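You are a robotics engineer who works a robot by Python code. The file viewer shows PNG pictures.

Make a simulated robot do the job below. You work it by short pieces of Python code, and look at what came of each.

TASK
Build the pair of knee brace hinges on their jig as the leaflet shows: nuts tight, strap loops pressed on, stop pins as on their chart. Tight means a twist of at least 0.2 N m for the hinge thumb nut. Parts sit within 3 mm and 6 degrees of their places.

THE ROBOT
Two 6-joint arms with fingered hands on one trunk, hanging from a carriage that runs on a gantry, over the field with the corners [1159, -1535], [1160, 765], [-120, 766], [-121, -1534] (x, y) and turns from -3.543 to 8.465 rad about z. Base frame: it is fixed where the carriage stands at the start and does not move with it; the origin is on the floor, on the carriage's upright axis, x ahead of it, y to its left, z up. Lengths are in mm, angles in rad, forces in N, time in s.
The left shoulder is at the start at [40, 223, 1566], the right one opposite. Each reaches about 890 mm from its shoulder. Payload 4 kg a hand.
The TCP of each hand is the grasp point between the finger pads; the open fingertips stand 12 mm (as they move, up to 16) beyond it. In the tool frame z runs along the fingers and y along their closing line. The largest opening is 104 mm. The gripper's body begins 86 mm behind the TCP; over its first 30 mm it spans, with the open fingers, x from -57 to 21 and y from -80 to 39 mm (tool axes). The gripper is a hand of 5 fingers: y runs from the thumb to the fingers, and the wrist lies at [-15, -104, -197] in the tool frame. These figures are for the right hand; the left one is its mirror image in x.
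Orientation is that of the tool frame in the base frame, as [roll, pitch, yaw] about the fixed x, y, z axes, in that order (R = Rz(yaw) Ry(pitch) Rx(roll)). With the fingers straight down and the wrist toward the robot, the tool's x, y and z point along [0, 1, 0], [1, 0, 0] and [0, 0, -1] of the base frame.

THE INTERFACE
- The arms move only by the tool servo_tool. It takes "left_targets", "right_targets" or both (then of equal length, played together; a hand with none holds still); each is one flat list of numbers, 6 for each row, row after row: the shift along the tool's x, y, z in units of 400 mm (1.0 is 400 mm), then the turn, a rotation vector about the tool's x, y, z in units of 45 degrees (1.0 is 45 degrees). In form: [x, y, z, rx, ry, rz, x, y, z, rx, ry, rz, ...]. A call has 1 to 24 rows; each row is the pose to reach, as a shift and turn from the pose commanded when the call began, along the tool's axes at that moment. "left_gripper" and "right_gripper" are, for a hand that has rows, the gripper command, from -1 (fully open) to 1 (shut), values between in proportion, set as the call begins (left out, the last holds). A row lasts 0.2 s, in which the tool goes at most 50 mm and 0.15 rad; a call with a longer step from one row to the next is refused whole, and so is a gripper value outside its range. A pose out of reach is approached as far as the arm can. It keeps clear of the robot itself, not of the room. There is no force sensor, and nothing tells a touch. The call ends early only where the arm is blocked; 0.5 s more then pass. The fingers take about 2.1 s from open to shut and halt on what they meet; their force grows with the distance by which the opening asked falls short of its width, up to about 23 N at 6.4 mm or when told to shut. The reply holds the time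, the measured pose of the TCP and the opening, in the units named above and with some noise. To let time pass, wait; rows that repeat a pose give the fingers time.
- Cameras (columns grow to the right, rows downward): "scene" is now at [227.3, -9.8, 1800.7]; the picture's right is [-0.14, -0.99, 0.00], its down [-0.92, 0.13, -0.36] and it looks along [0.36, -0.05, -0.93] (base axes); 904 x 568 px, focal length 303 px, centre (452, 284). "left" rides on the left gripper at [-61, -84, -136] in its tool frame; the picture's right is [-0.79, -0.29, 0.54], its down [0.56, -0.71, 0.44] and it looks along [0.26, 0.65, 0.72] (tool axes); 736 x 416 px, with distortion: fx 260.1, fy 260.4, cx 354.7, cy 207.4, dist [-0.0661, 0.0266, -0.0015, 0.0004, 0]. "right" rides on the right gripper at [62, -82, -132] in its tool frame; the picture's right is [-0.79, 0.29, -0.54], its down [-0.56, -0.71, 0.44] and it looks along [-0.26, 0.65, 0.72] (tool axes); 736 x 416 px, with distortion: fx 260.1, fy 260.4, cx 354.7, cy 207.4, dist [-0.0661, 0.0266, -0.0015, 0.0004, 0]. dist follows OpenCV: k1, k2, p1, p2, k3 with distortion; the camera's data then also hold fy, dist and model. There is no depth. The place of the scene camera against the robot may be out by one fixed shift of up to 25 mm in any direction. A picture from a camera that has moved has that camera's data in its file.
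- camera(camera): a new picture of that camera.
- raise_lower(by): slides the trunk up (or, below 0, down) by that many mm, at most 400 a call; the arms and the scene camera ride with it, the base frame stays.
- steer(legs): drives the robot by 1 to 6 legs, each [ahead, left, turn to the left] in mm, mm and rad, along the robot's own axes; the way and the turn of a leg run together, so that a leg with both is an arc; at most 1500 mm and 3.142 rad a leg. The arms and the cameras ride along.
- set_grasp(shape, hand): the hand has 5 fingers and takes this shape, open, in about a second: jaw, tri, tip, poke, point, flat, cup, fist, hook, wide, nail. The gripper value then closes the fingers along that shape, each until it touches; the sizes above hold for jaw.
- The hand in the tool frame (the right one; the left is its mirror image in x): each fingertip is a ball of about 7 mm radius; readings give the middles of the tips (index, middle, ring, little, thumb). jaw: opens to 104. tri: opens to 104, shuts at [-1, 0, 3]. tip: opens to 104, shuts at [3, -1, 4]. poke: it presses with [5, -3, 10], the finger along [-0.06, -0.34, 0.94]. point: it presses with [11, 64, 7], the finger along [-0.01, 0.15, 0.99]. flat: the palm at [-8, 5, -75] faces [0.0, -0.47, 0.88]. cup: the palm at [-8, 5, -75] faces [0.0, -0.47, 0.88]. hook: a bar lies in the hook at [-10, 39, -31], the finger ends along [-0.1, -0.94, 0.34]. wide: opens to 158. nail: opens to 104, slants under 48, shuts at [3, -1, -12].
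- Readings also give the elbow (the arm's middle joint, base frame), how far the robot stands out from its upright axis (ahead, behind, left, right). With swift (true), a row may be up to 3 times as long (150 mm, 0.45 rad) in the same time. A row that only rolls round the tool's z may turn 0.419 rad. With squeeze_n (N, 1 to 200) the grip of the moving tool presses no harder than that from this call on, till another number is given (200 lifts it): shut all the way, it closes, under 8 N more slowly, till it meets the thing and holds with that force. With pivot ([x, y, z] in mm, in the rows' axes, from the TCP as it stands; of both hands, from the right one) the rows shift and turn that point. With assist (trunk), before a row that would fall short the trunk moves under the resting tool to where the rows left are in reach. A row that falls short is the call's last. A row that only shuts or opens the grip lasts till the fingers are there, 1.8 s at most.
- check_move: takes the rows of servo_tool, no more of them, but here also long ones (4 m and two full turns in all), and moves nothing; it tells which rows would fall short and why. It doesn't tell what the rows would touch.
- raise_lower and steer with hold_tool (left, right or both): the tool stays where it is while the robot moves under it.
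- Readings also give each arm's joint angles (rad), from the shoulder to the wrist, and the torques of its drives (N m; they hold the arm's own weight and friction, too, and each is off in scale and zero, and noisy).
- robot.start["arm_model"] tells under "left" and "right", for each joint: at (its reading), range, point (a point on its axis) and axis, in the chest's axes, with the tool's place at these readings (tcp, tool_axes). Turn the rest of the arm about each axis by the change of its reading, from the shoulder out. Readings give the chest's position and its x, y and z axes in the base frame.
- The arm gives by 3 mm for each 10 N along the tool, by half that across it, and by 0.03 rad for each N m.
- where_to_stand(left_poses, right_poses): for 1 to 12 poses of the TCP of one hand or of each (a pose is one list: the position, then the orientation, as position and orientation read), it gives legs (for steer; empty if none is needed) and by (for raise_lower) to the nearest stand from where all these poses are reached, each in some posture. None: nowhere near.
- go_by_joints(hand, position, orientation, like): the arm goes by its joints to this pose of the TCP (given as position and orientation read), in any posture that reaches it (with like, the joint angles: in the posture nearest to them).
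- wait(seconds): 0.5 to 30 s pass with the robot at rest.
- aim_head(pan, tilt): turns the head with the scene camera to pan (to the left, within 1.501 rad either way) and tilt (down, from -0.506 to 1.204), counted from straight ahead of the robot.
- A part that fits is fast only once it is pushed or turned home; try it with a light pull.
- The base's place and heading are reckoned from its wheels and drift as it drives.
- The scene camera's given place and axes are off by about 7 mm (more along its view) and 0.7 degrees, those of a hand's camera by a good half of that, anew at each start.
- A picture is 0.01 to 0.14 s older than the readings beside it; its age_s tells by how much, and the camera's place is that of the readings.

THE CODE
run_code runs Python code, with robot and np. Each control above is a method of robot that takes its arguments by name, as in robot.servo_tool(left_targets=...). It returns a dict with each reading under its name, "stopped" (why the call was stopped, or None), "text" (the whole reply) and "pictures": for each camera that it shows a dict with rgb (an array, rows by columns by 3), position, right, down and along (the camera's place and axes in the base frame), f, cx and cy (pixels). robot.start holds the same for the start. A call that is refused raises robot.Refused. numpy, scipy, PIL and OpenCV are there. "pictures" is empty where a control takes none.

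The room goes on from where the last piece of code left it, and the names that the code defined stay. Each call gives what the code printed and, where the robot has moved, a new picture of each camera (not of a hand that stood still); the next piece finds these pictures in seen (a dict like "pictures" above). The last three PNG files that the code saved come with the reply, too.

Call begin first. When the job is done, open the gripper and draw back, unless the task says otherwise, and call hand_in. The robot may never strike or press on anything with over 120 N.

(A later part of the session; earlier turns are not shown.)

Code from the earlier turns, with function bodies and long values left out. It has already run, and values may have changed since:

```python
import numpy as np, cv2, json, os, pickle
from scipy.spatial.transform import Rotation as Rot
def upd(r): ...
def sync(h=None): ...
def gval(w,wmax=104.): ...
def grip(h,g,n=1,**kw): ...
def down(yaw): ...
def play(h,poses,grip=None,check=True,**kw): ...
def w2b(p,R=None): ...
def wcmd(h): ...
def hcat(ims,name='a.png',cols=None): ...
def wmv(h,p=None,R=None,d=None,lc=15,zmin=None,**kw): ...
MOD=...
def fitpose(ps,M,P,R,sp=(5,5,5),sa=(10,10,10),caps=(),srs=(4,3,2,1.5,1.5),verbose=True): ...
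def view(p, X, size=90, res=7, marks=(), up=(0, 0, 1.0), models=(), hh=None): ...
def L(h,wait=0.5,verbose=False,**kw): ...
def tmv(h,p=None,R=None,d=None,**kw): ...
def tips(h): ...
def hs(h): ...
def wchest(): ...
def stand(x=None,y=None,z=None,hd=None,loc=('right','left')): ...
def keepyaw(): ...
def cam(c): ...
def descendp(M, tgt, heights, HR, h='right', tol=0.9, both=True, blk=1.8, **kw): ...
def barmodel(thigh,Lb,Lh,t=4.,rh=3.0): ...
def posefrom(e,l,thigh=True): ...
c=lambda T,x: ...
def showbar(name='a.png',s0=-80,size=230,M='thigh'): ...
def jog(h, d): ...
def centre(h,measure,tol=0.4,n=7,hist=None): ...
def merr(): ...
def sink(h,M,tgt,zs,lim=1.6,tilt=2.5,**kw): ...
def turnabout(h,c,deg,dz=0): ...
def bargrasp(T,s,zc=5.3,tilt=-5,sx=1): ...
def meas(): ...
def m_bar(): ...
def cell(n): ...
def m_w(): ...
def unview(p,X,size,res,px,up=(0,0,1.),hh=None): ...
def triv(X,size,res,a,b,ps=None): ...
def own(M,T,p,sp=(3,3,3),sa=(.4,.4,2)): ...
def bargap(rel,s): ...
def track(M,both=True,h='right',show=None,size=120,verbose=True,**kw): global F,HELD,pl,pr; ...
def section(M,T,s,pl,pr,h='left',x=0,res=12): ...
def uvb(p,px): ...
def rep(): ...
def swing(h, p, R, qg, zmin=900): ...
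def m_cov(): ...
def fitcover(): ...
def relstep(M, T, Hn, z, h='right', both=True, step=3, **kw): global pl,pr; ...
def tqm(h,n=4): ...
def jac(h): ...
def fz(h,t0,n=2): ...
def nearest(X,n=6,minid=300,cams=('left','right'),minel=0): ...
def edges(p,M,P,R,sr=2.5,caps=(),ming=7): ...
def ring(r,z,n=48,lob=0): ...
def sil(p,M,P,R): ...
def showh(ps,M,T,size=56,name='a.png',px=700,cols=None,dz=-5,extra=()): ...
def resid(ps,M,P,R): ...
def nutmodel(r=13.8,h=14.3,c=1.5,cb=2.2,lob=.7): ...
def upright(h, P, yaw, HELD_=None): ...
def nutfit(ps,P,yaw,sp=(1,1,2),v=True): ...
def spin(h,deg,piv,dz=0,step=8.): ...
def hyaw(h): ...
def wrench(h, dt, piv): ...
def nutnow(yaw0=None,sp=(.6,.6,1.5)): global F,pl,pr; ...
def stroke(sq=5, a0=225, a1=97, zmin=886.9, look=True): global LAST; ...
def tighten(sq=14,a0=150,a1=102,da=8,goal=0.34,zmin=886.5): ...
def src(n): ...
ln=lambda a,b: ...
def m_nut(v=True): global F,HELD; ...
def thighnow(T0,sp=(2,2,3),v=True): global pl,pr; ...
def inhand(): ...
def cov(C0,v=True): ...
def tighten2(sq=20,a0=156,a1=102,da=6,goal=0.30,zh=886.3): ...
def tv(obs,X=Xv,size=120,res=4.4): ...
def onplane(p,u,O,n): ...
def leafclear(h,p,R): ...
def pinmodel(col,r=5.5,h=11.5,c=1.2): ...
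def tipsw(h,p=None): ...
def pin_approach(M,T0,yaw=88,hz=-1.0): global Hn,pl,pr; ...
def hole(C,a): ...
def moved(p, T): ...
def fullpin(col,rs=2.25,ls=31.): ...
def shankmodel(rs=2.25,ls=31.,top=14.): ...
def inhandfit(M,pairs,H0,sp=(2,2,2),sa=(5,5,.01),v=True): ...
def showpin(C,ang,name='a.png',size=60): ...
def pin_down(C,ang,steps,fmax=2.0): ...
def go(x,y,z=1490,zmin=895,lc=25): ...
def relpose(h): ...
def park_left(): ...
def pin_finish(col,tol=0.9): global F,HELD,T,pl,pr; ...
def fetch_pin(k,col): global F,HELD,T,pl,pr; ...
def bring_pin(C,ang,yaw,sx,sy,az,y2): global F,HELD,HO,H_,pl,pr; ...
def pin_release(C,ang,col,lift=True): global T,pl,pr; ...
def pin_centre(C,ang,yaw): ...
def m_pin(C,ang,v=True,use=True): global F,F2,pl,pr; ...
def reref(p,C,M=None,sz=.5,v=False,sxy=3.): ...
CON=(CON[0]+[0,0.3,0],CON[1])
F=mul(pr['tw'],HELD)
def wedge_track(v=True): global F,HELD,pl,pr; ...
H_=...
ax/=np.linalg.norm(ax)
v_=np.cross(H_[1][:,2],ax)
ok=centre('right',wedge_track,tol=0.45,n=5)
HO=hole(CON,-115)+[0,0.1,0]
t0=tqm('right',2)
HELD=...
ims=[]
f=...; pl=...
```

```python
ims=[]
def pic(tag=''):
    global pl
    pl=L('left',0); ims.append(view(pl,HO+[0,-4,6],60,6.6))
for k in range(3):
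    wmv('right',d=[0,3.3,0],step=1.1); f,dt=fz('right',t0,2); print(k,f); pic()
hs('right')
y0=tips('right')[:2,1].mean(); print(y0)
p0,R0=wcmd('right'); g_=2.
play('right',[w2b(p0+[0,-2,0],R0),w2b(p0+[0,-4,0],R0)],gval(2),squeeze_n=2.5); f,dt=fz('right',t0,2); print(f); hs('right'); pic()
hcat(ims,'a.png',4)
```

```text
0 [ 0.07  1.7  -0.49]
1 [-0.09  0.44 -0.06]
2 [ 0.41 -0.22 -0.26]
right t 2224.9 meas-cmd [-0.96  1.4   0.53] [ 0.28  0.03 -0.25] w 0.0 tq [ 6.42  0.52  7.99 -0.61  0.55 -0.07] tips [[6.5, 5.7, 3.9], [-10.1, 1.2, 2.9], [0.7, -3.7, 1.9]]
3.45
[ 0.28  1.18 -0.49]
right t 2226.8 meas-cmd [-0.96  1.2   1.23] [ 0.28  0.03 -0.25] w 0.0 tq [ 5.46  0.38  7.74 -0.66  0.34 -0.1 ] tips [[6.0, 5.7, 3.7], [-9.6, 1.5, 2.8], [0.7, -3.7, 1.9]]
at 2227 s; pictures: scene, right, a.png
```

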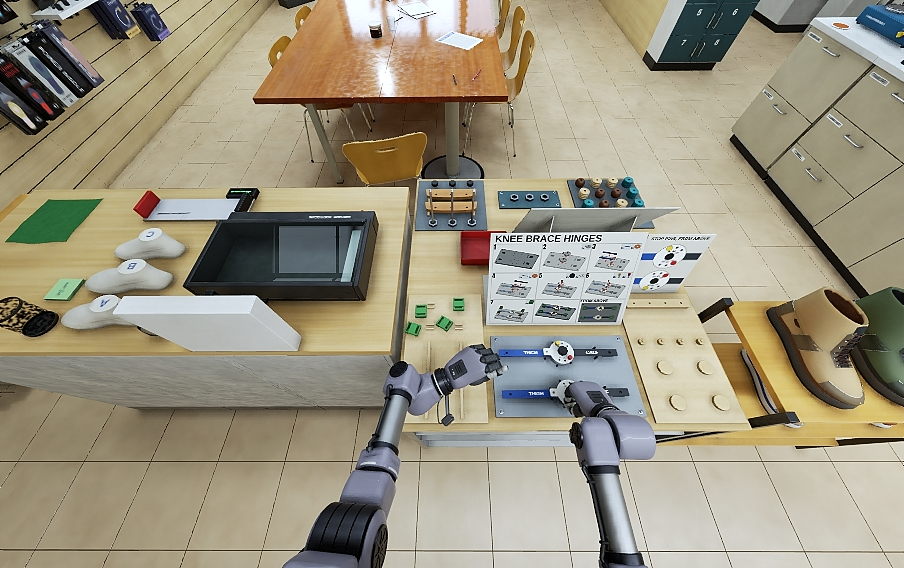

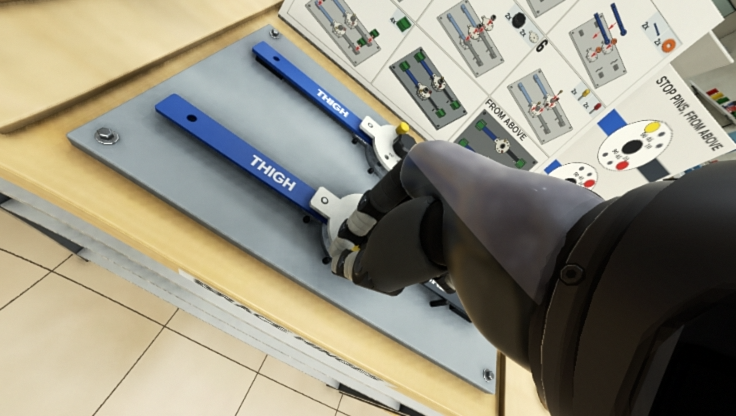

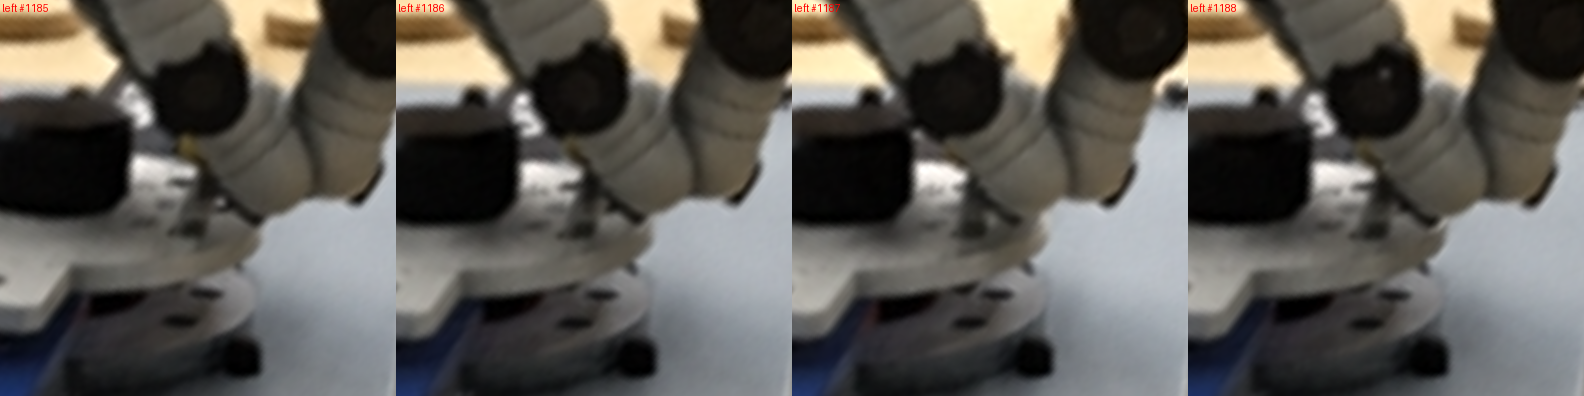

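```python
ims=[]; ylast=3.5+4
for w_ in (8,16,26,38,50):
    yn=7+w_/2; p0,R0=wcmd('right'); dy=-(yn-ylast); ylast=yn
    play('right',[w2b(p0+[0,dy*.6,0],R0),w2b(p0+[0,dy,0],R0)],gval(w_),squeeze_n=2.5); f,dt=fz('right',t0,2); print(w_,f,tips('right')[[0,1,4]].tolist()); pic()
    ylast=tips('right')[:2,1].mean()+(ylast-tips('right')[:2,1].mean())
    if np.hypot(f[0],f[1])>2.5: break
pr=L('right'); ims.append(view(pr,HO+[0,-4,6],60,6.6))
hcat(ims,'a.png',3)
```

```text
8 [ 0.14 -0.99  0.76] [[6.0, 11.0, 3.1], [-10.7, 11.0, 4.0], [0.2, -12.2, 3.2]]
16 [-0.05 -1.76  2.32] [[7.3, 15.6, 4.0], [-10.3, 15.2, 4.2], [-0.2, -15.9, 3.6]]
26 [ 0.01 -1.6   2.33] [[7.2, 20.1, 3.3], [-10.2, 21.2, 3.8], [-0.5, -20.8, 3.1]]
38 [-0.    0.29  0.18] [[7.7, 25.7, 4.1], [-9.7, 26.0, 4.2], [0.6, -27.2, 3.1]]
50 [-0.25  0.11  0.59] [[7.9, 32.6, 3.5], [-10.1, 32.7, 3.9], [-1.7, -32.8, 2.4]]
at 2237 s; pictures: scene, right, a.png
```

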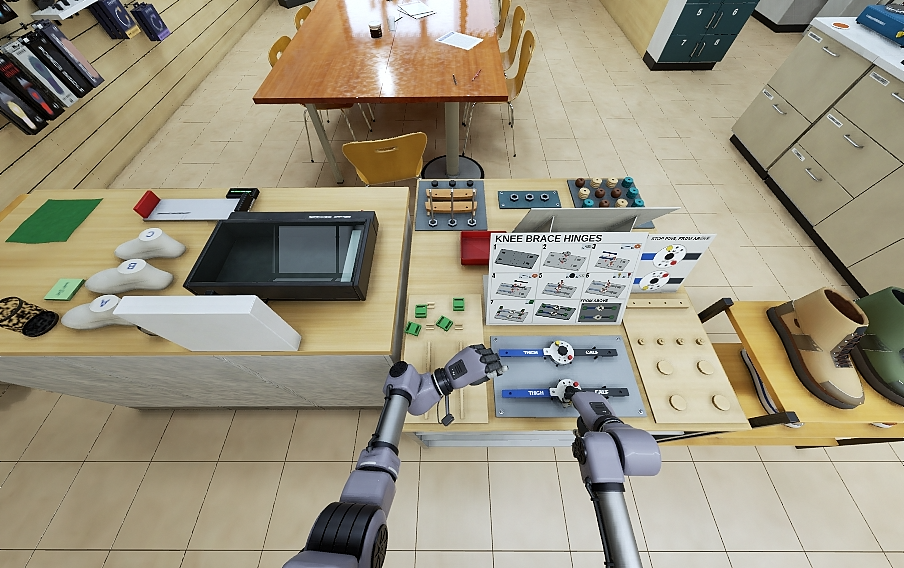

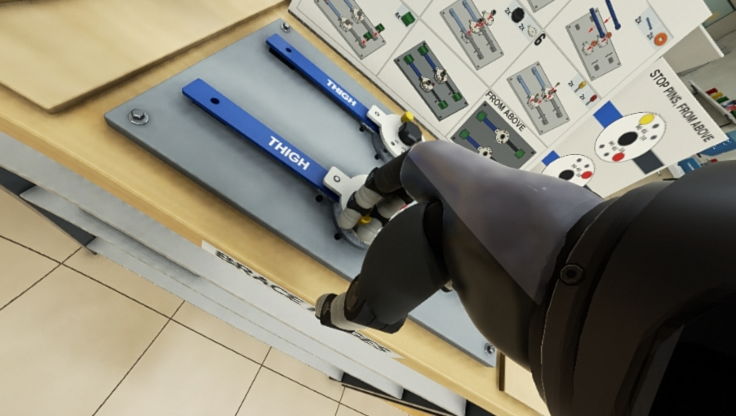

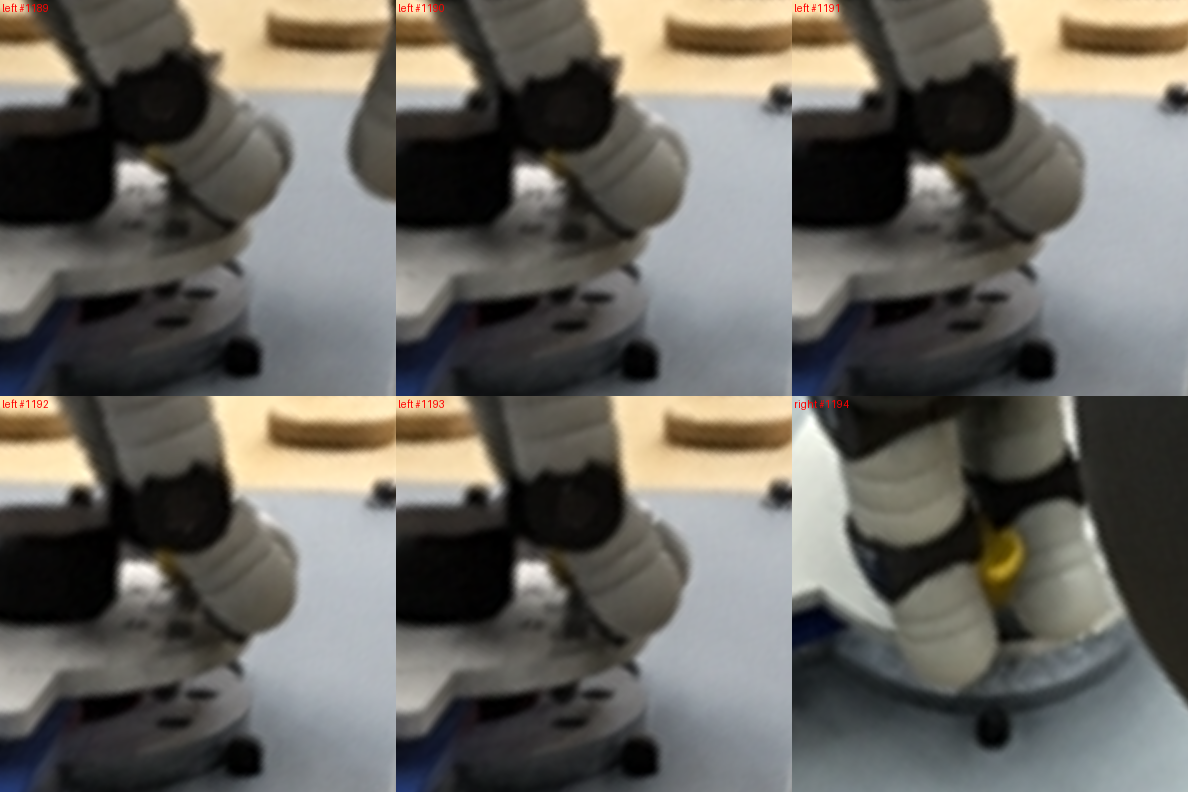

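```python
ims=[]; ylast=32.3
for w_ in (62,76,90,103):
    yn=7+w_*0.5; p0,R0=wcmd('right'); dy=-(yn-ylast); ylast=yn
    play('right',[w2b(p0+[0,dy*.55,0],R0),w2b(p0+[0,dy,0],R0)],gval(w_),squeeze_n=2.5); f,dt=fz('right',t0,2); print(w_,f,tips('right')[[0,1,4]].tolist()); pic()
    if np.hypot(f[0],f[1])>2.8: break
pr=L('right'); ims.append(view(pr,HO+[0,-4,6],60,6.6))
hcat(ims,'a.png',3)
```

```text
62 [-0.29 -0.01  0.97] [[9.5, 36.8, 4.2], [-9.8, 38.3, 4.4], [-0.6, -38.6, 3.2]]
76 [-0.21  0.17  0.65] [[10.5, 44.1, 4.3], [-9.4, 45.2, 4.1], [0.4, -46.3, 4.5]]
90 [-0.29 -0.05  1.22] [[10.8, 51.2, 4.9], [-9.7, 51.7, 4.0], [-0.7, -52.9, 2.6]]
103 [-0.3   0.43  1.1 ] [[10.3, 58.0, 2.7], [-10.0, 59.2, 4.3], [-1.2, -58.9, 1.7]]
at 2246 s; pictures: scene, right, left, a.png
```

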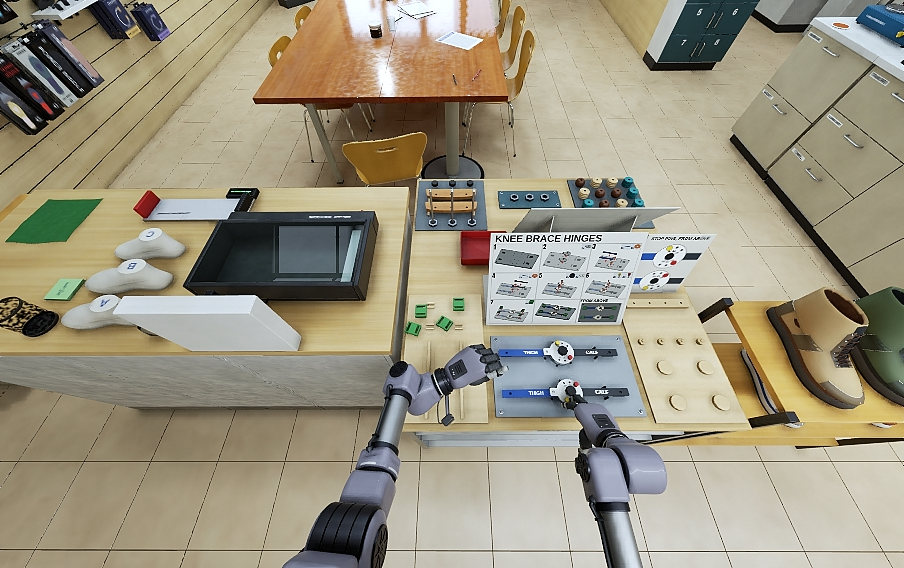

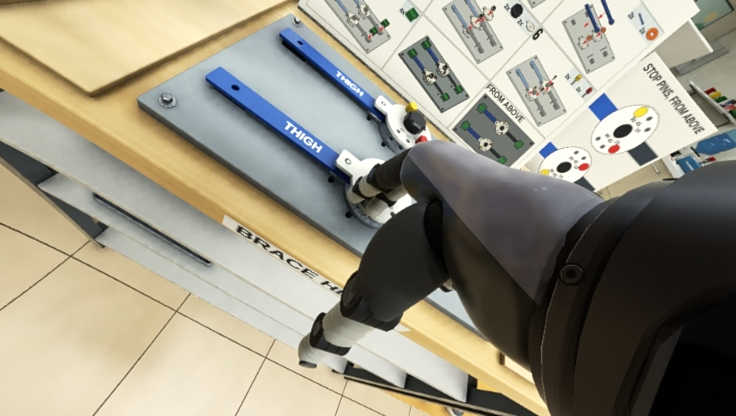

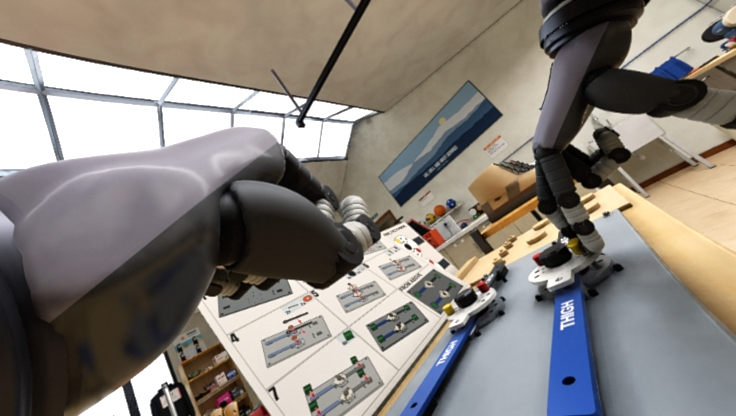

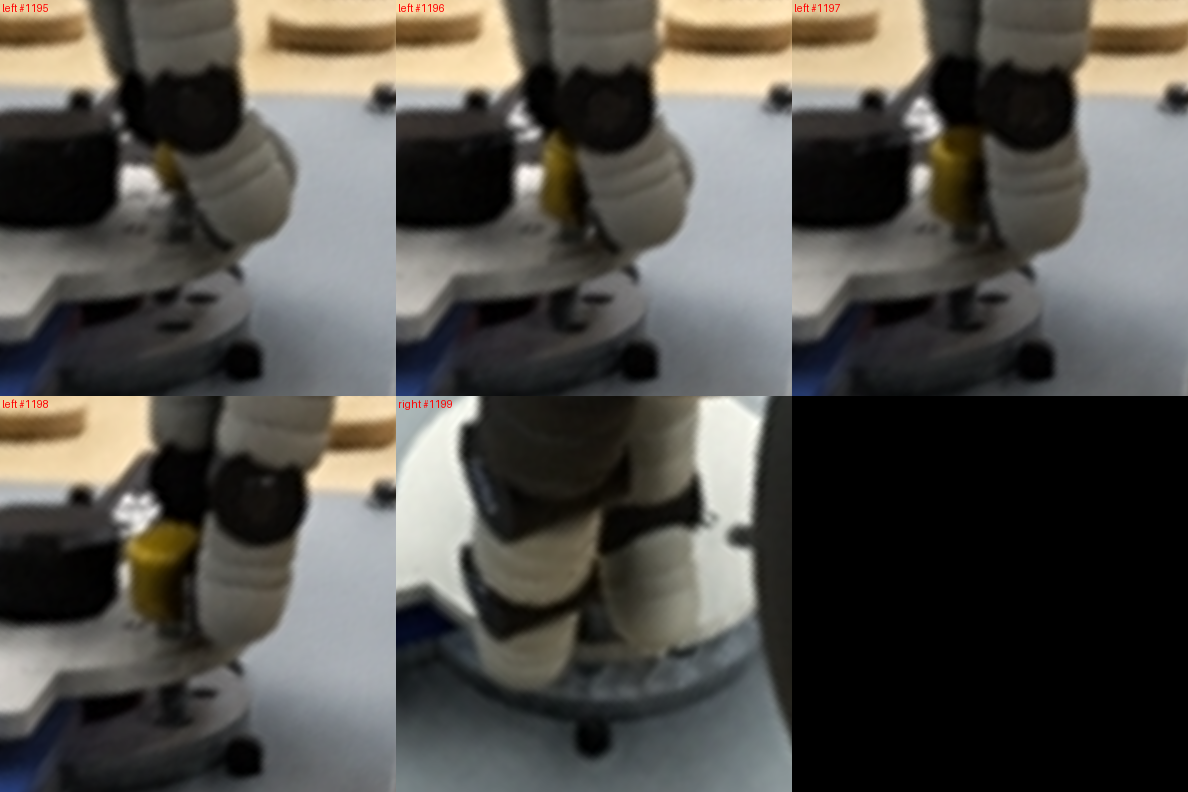

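```python
wmv('right',d=[0,-12,0.5],step=2); wmv('right',d=[0,0,45],step=8); grip('right',gval(24),squeeze_n=5)
tmv('right',[235,-135,925],down(100),step=15)
pr=L('right'); pl=L('left',0); CON=cov(CON); HO=hole(CON,-115)
T=fitpose([pr,pl],MOD['yellowh'],HO+[0,1,16],np.eye(3),sp=(2,2,3),sa=(6,6,.01)); print(T[0]-HO)
T2=fitpose([pr,pl],MOD['redh'],hole(CON,45)+[0,0,12],np.eye(3),sp=(1,1,3),sa=(.5,.5,.01)); print(T2[0]-hole(CON,45))
hcat([view(p,HO+[0,5,0],70,11,marks=sil(p,MOD['yellow'],*T)) for p in (pr,pl)],'a.png')
hcat([view(p,HO+[0,5,0],70,11) for p in (pr,pl)],'b.png')
```

```text
cover [ 219.52 -124.75  871.52] [ 0.13 -0.24 -1.07] n 317 res 0.26
fit P [ 203.86 -147.68  888.19] tilt/yaw [ -0.87 -12.46   0.1 ] sd [0.14 0.14 0.09 1.11 1.06 0.01] n [57, 58] med 0.35
[-4.24  0.43 16.76]
fit P [ 238.46 -106.75  883.72] tilt/yaw [ 0.04  0.   -0.  ] sd [0.09 0.12 0.14 0.49 0.48 0.01] n [49, 27] med 0.29
[ 0.21 -0.04 12.08]
at 2257 s; pictures: scene, right, left, a.png, b.png
```

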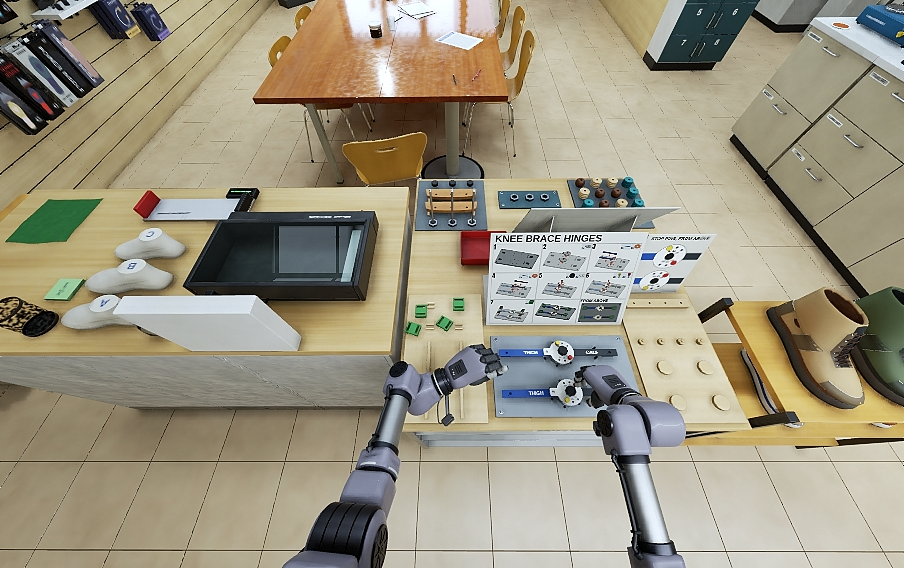

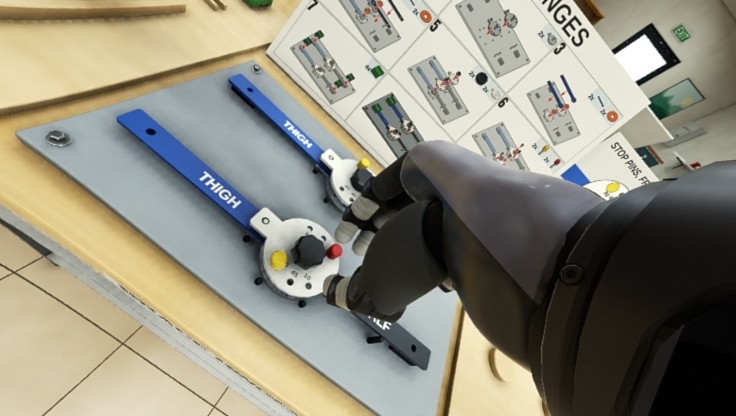

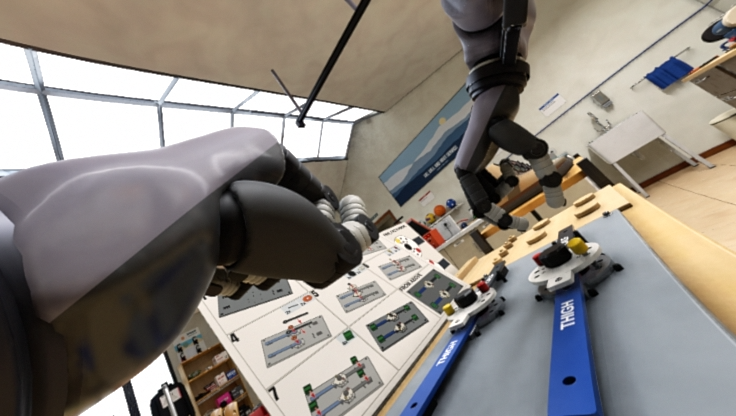

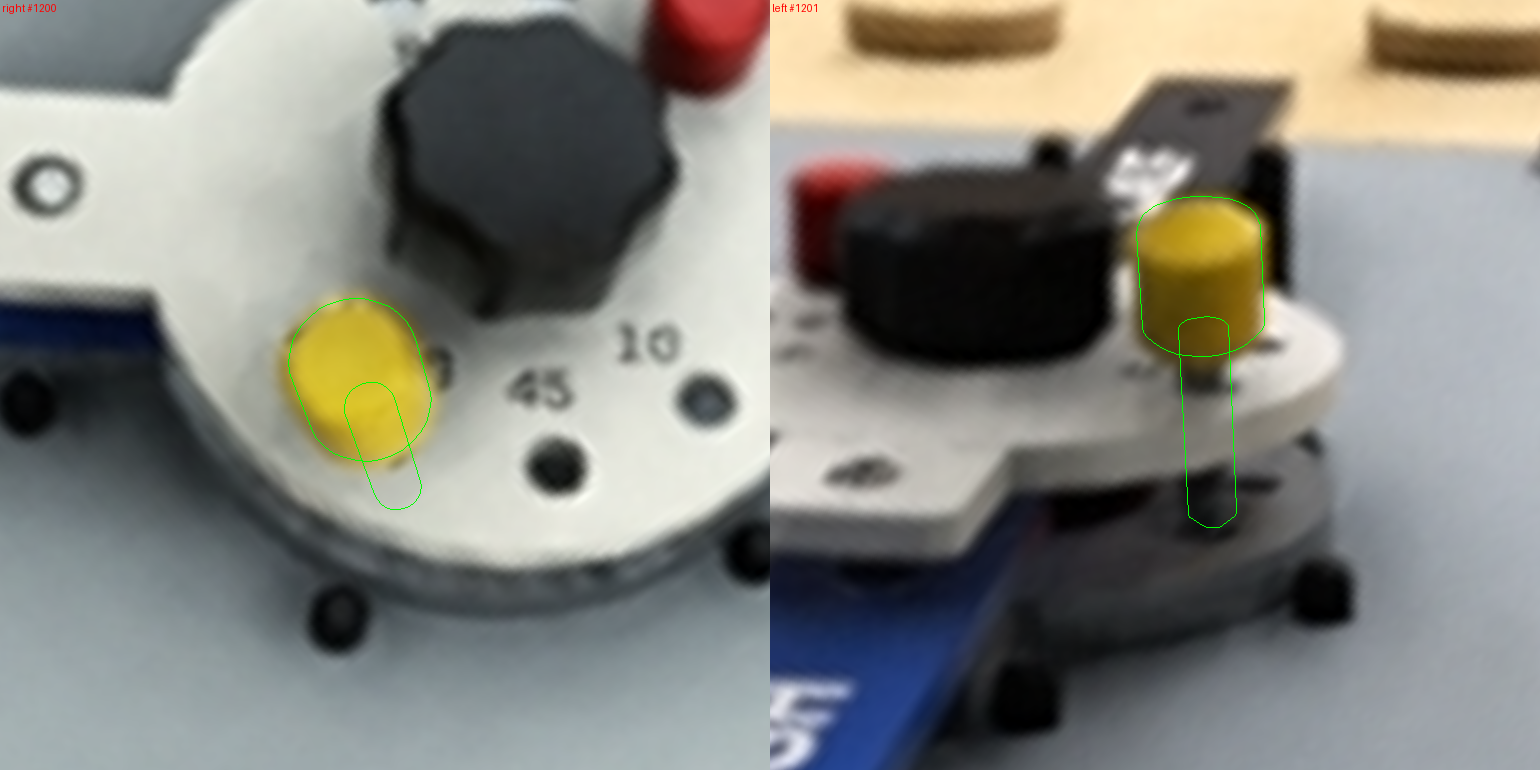

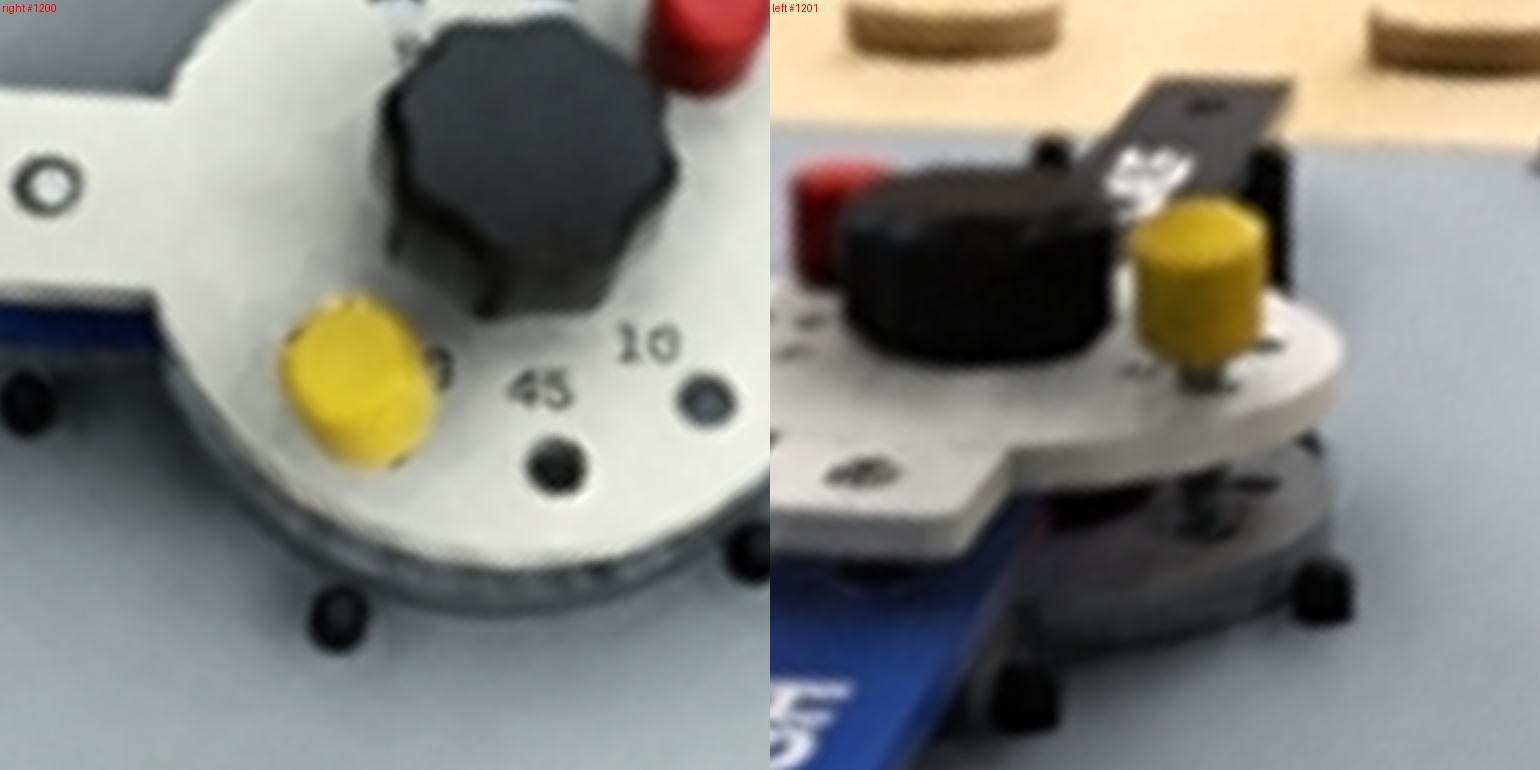

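```python
Rh=down(118); th=tips('right')[4]; Y4=T
hc=Y4[0]+Y4[1]@[0,0,-3.5]; print(hc)
tgt=np.array([hc[0]-17.5,hc[1]-0.2,885.3])
tmv('right',tgt-Rh@th+[0,0,30],Rh,step=15); L('right'); tmv('right',tgt-Rh@th+[0,0,12],Rh,step=6); pr=L('right')
wmv('right',d=tgt-tipsw('right',pr)[4],step=3); ims=[]
def y4now():
    global pr,pl,Y4
    pr=L('right'); pl=L('left',0); best=None
    for T0 in (Y4,(HO+[0,0,12.3],np.eye(3))):
        T_=fitpose([pr,pl],MOD['yellowh'],*T0,sp=(2,2,1.5),sa=(4,4,.01),verbose=False); n_=sum(edges(p,MOD['yellowh'],*T_,1.)[3].sum() for p in (pr,pl))
        if best is None or n_>best[0]: best=(n_,T_)
    Y4=best[1]; print('head top - hole',Y4[0]-HO,'thumb',tipsw('right',pr)[4],'score %.0f'%best[0]); return Y4[0]-HO
y4now(); hcat([view(p,HO+[-5,5,5],70,11,marks=sil(p,MOD['yellow'],*Y4)) for p in (pr,pl)],'a.png')
```

```text
[ 204.61 -147.73  884.77]
head top - hole [-3.96  0.23 16.62] thumb [ 186.57 -148.51  884.69] score 14
at 2261 s; pictures: scene, right, a.png
```

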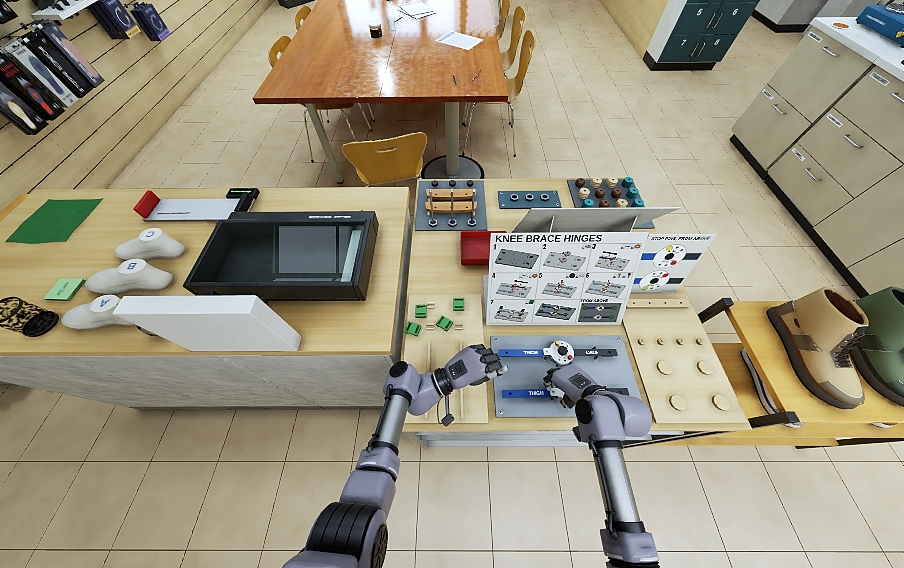

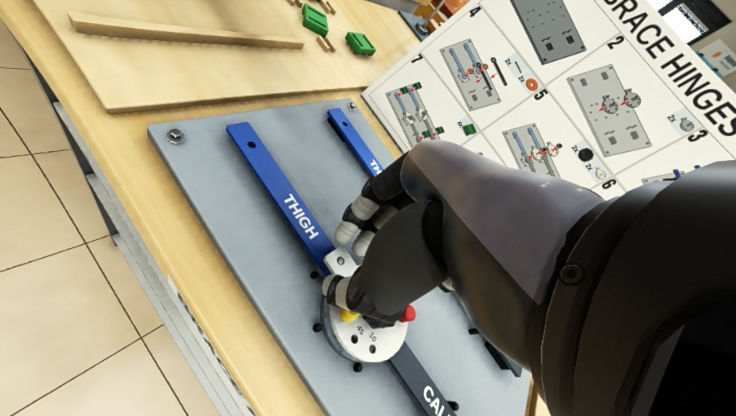

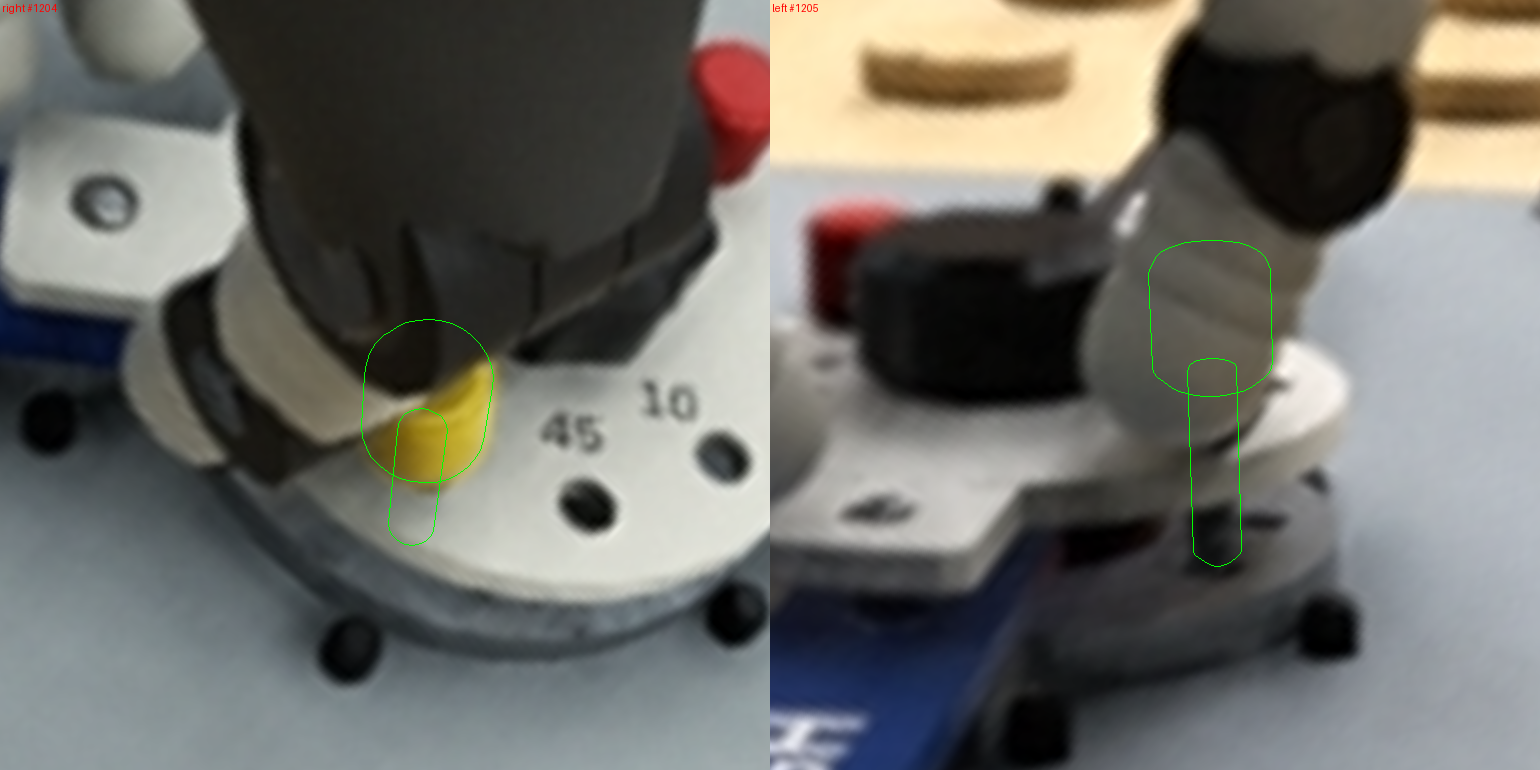

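```python
t0=tqm('right',3); ims=[]
for k,dx in enumerate([3,1.5,1.5,1.4,1.4]):
    wmv('right',d=[dx,0.3 if k==0 else 0,0],step=0.75); f,dt=fz('right',t0,2); pr=L('right'); pl=L('left',0); tw_=tipsw('right',pr)[4]; print(k,f,tw_)
    ims.append(view(pr,HO+[0,0,5],40,8,marks=sil(pr,MOD['yellowh'],HO+[0,0,12.3],np.eye(3))))
    ims.append(view(pl,HO+[0,0,-3],40,8))
    if np.hypot(f[0],f[1])>1.2 or tw_[0]>194.6: break
hcat(ims[::2]+ims[1::2],'a.png',len(ims)//2)
```

```text
0 [ 0.17 -0.05  0.04] [ 188.87 -148.36  884.91]
1 [ 0.11 -0.18  0.11] [ 190.22 -148.4   885.02]
2 [ 0.13 -0.04 -0.2 ] [ 192.1  -148.27  884.81]
3 [ 0.03  0.2  -0.37] [ 193.59 -148.52  885.1 ]
4 [-0.07 -0.18  0.18] [ 195.46 -148.57  885.08]
at 2274 s; pictures: scene, right, a.png
```

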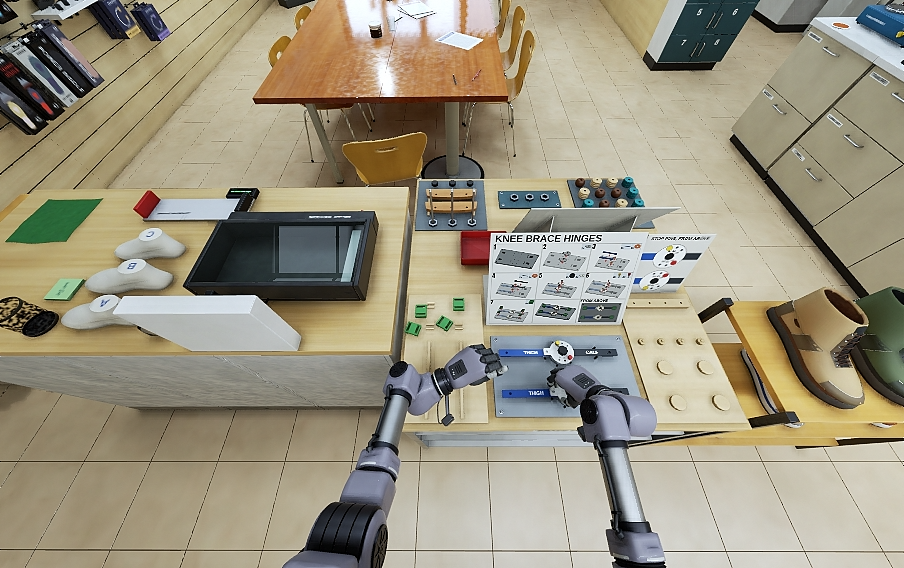

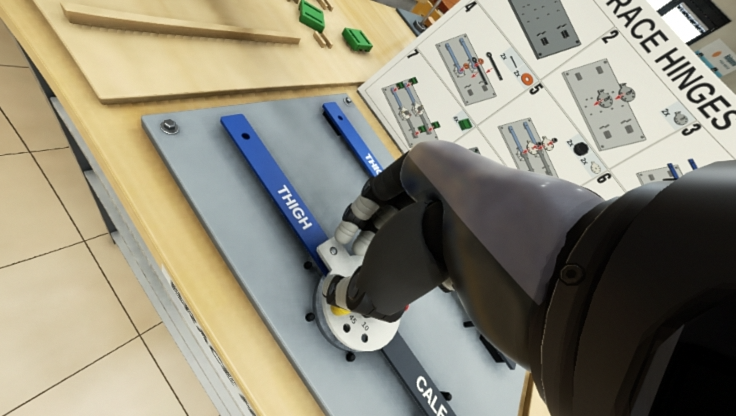

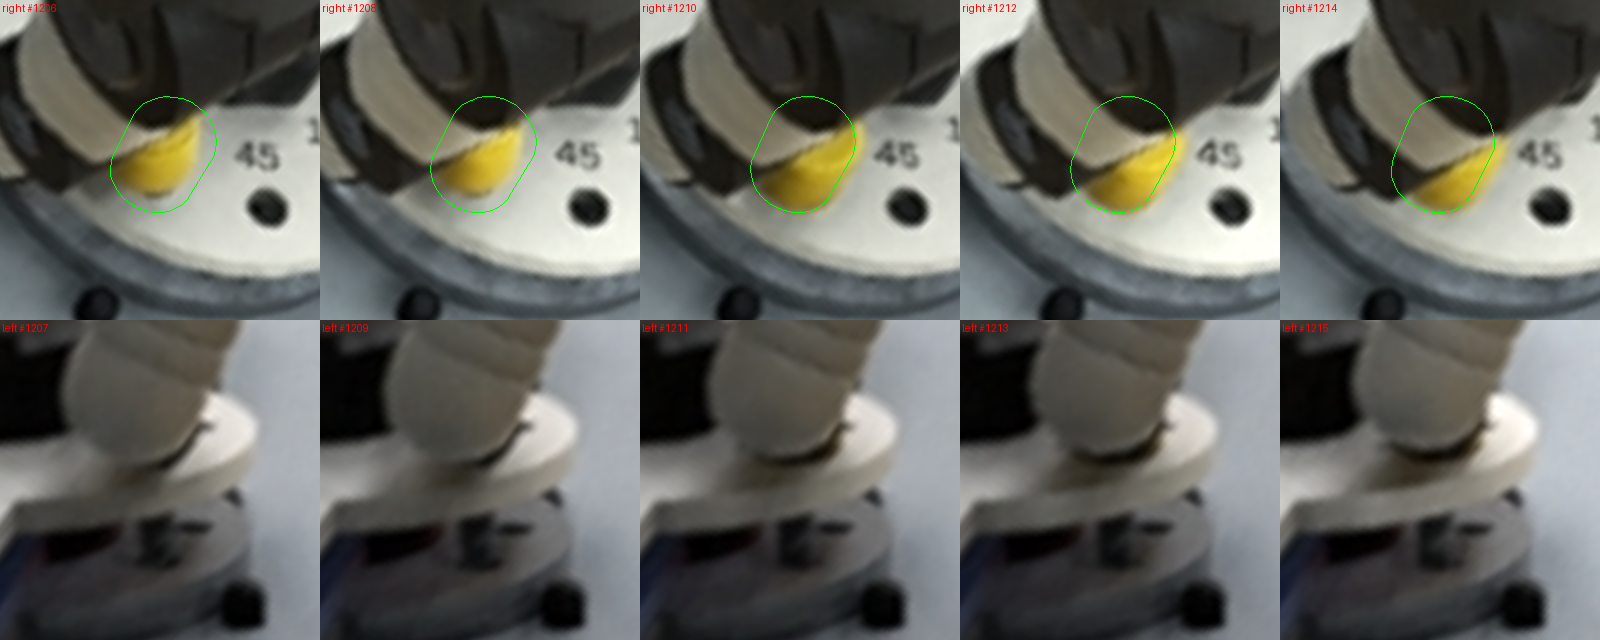

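```python
wmv('right',d=[-5,0,0],step=2.5); wmv('right',d=[0,0,40],step=10)
tmv('right',[240,-125,930],down(100),step=15)
pr=L('right'); pl=L('left',0); CON=cov(CON); HO=hole(CON,-115)
T=fitpose([pr,pl],MOD['yellowh'],HO+[0,0,12.3],np.eye(3),sp=(2,2,3),sa=(3,3,.01)); print(T[0]-HO)
hcat([view(p,HO+[0,5,0],70,11,marks=sil(p,MOD['yellowh'],*T)) for p in (pr,pl)],'a.png')
wmv('right',d=[0,0,15]); upd(robot.set_grasp(shape='poke',hand='right')); sync(); print(tips('right'))
```

```text
cover [ 219.97 -124.72  871.37] [ 0.15 -0.3  -1.14] n 306 res 0.27
fit P [ 209.02 -147.5   884.16] tilt/yaw [-2.07 -0.89  0.02] sd [0.13 0.11 0.09 0.93 0.9  0.01] n [56, 57] med 0.30
[ 0.51  0.56 12.91]
[[  5.6   2.4   3.6]
 [-10.1  -4.3 -42.4]
 [-26.   -6.4 -50.6]
 [-42.9  -9.  -57. ]
 [  9.8   0.8 -38.4]]
at 2280 s; pictures: scene, right, a.png
```

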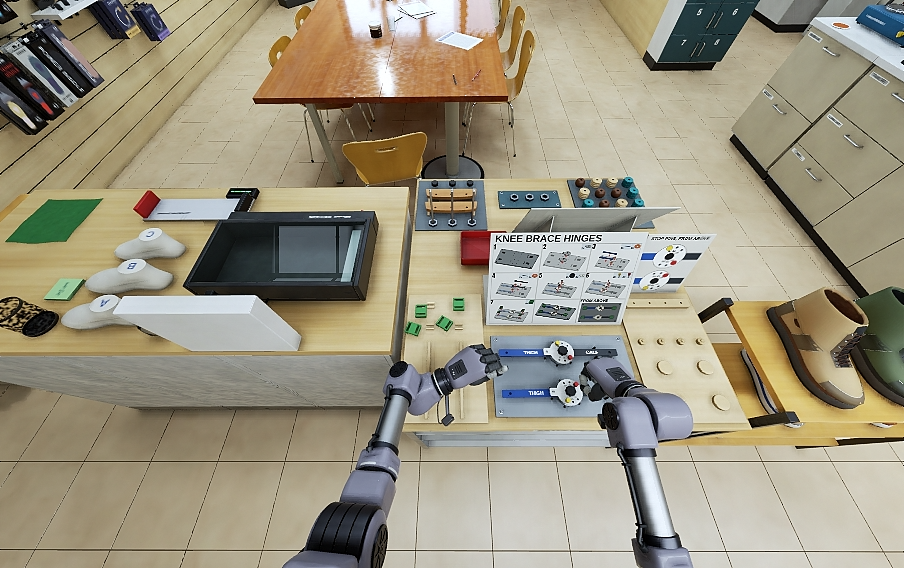

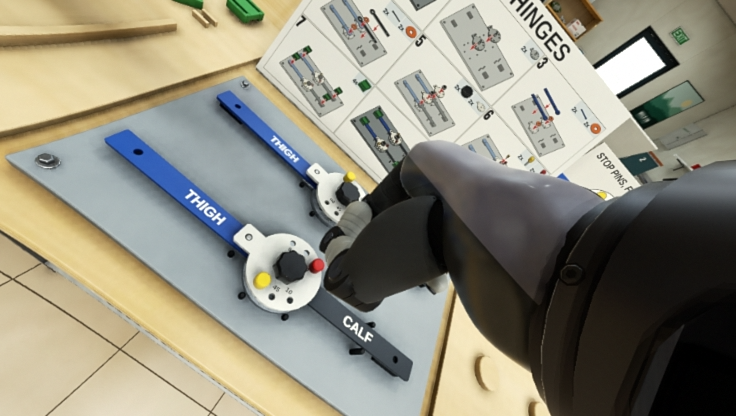

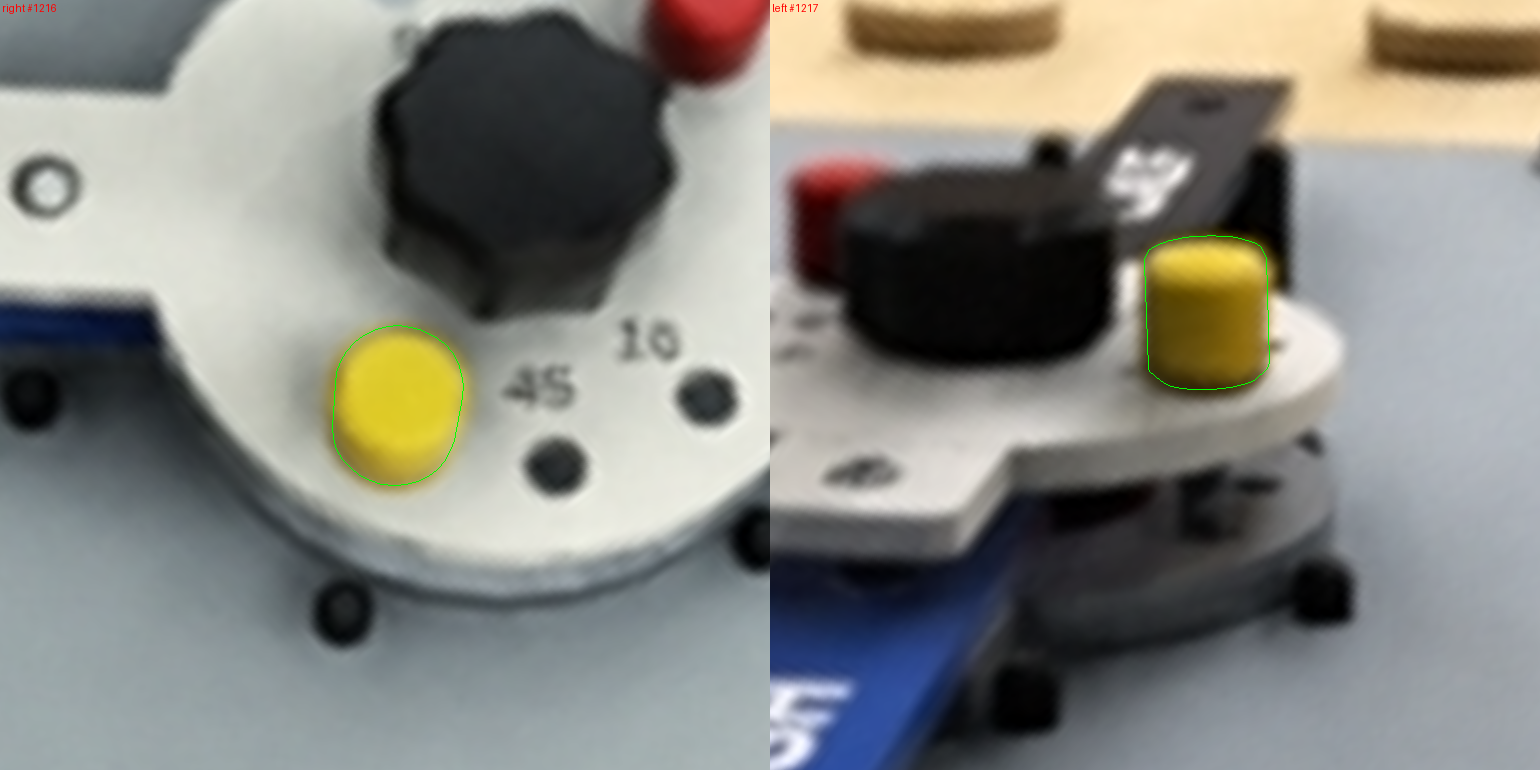

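```python
upd(robot.wait(seconds=1.0)); print(tips('right')[0]); grip('right',1.0,squeeze_n=200); upd(robot.wait(seconds=0.5)); print(tips('right'))
def press(P,yaw=110,fgoal=7,n=8,h='right',show=None,drop=1.4):
    # P: the top of the thing; the fingertip's lowest point comes down on it
    global pr,pl
    Rh=down(yaw); tp=tips(h)[0]+[0,0,8.3]
    tmv(h,P-Rh@tp+[0,0,22],Rh,step=15); p=L(h); wmv(h,d=P+[0,0,4.5]-(p['tw'][0]+p['tw'][1]@tp),step=4); t0=tqm(h,3)
    for k in range(n):
        wmv(h,d=[0,0,-drop],step=drop); f,dt=fz(h,t0,2); p=L(h,0); e=p['tw'][0]+p['tw'][1]@tp-P; print('   ',k,'tip-top',e,'force',f)
        if f[2]>fgoal or np.hypot(f[0],f[1])>4: break
    o=L('left' if h=='right' else 'right',0)
    if show is not None: show.append(view(o,P,60,6.6))
    wmv(h,d=[0,0,28],step=8)
ims=[]
press(hole(CON,-115)+[0,0,12.6],show=ims); press(hole(CON,45)+[0,0,12.6],show=ims)
hcat(ims,'a.png')
```

```text
[ 4.7 -1.6  2.5]
[[  4.7  -1.6   2.5]
 [ -9.7  -3.9 -46.6]
 [-26.3  -7.2 -54.7]
 [-41.8  -9.9 -61.4]
 [  6.7  -2.5 -40.5]]
    0 tip-top [-0.04 -1.09  3.02] force [ 0.07  0.23 -0.34]
    1 tip-top [ 0.02 -0.82  1.35] force [-0.    0.09 -0.25]
    2 tip-top [ 0.18 -0.81  0.36] force [ 0.01 -0.25  0.29]
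    3 tip-top [ 0.11 -0.73 -0.63] force [-0.62  0.69  1.48]
    4 tip-top [ 0.1  -0.49 -0.38] force [-0.52 -1.15  4.77]
    5 tip-top [ 0.2  -0.67 -0.11] force [-0.62 -1.85  7.49]
    0 tip-top [-0.25  0.38  3.65] force [-0.04  0.26 -0.14]
    1 tip-top [0.06 0.26 2.1 ] force [ 0.1  -0.03  0.12]
    2 tip-top [0.28 0.22 0.73] force [ 0.01  0.18 -0.19]
    3 tip-top [0.17 0.8  0.33] force [-0.33 -0.52  3.14]
    4 tip-top [0.2  0.71 0.19] force [-0.33  0.13  4.21]
    5 tip-top [ 0.16  1.46 -0.83] force [-1.18 -0.24  7.62]
at 2313 s; pictures: scene, right, a.png
```

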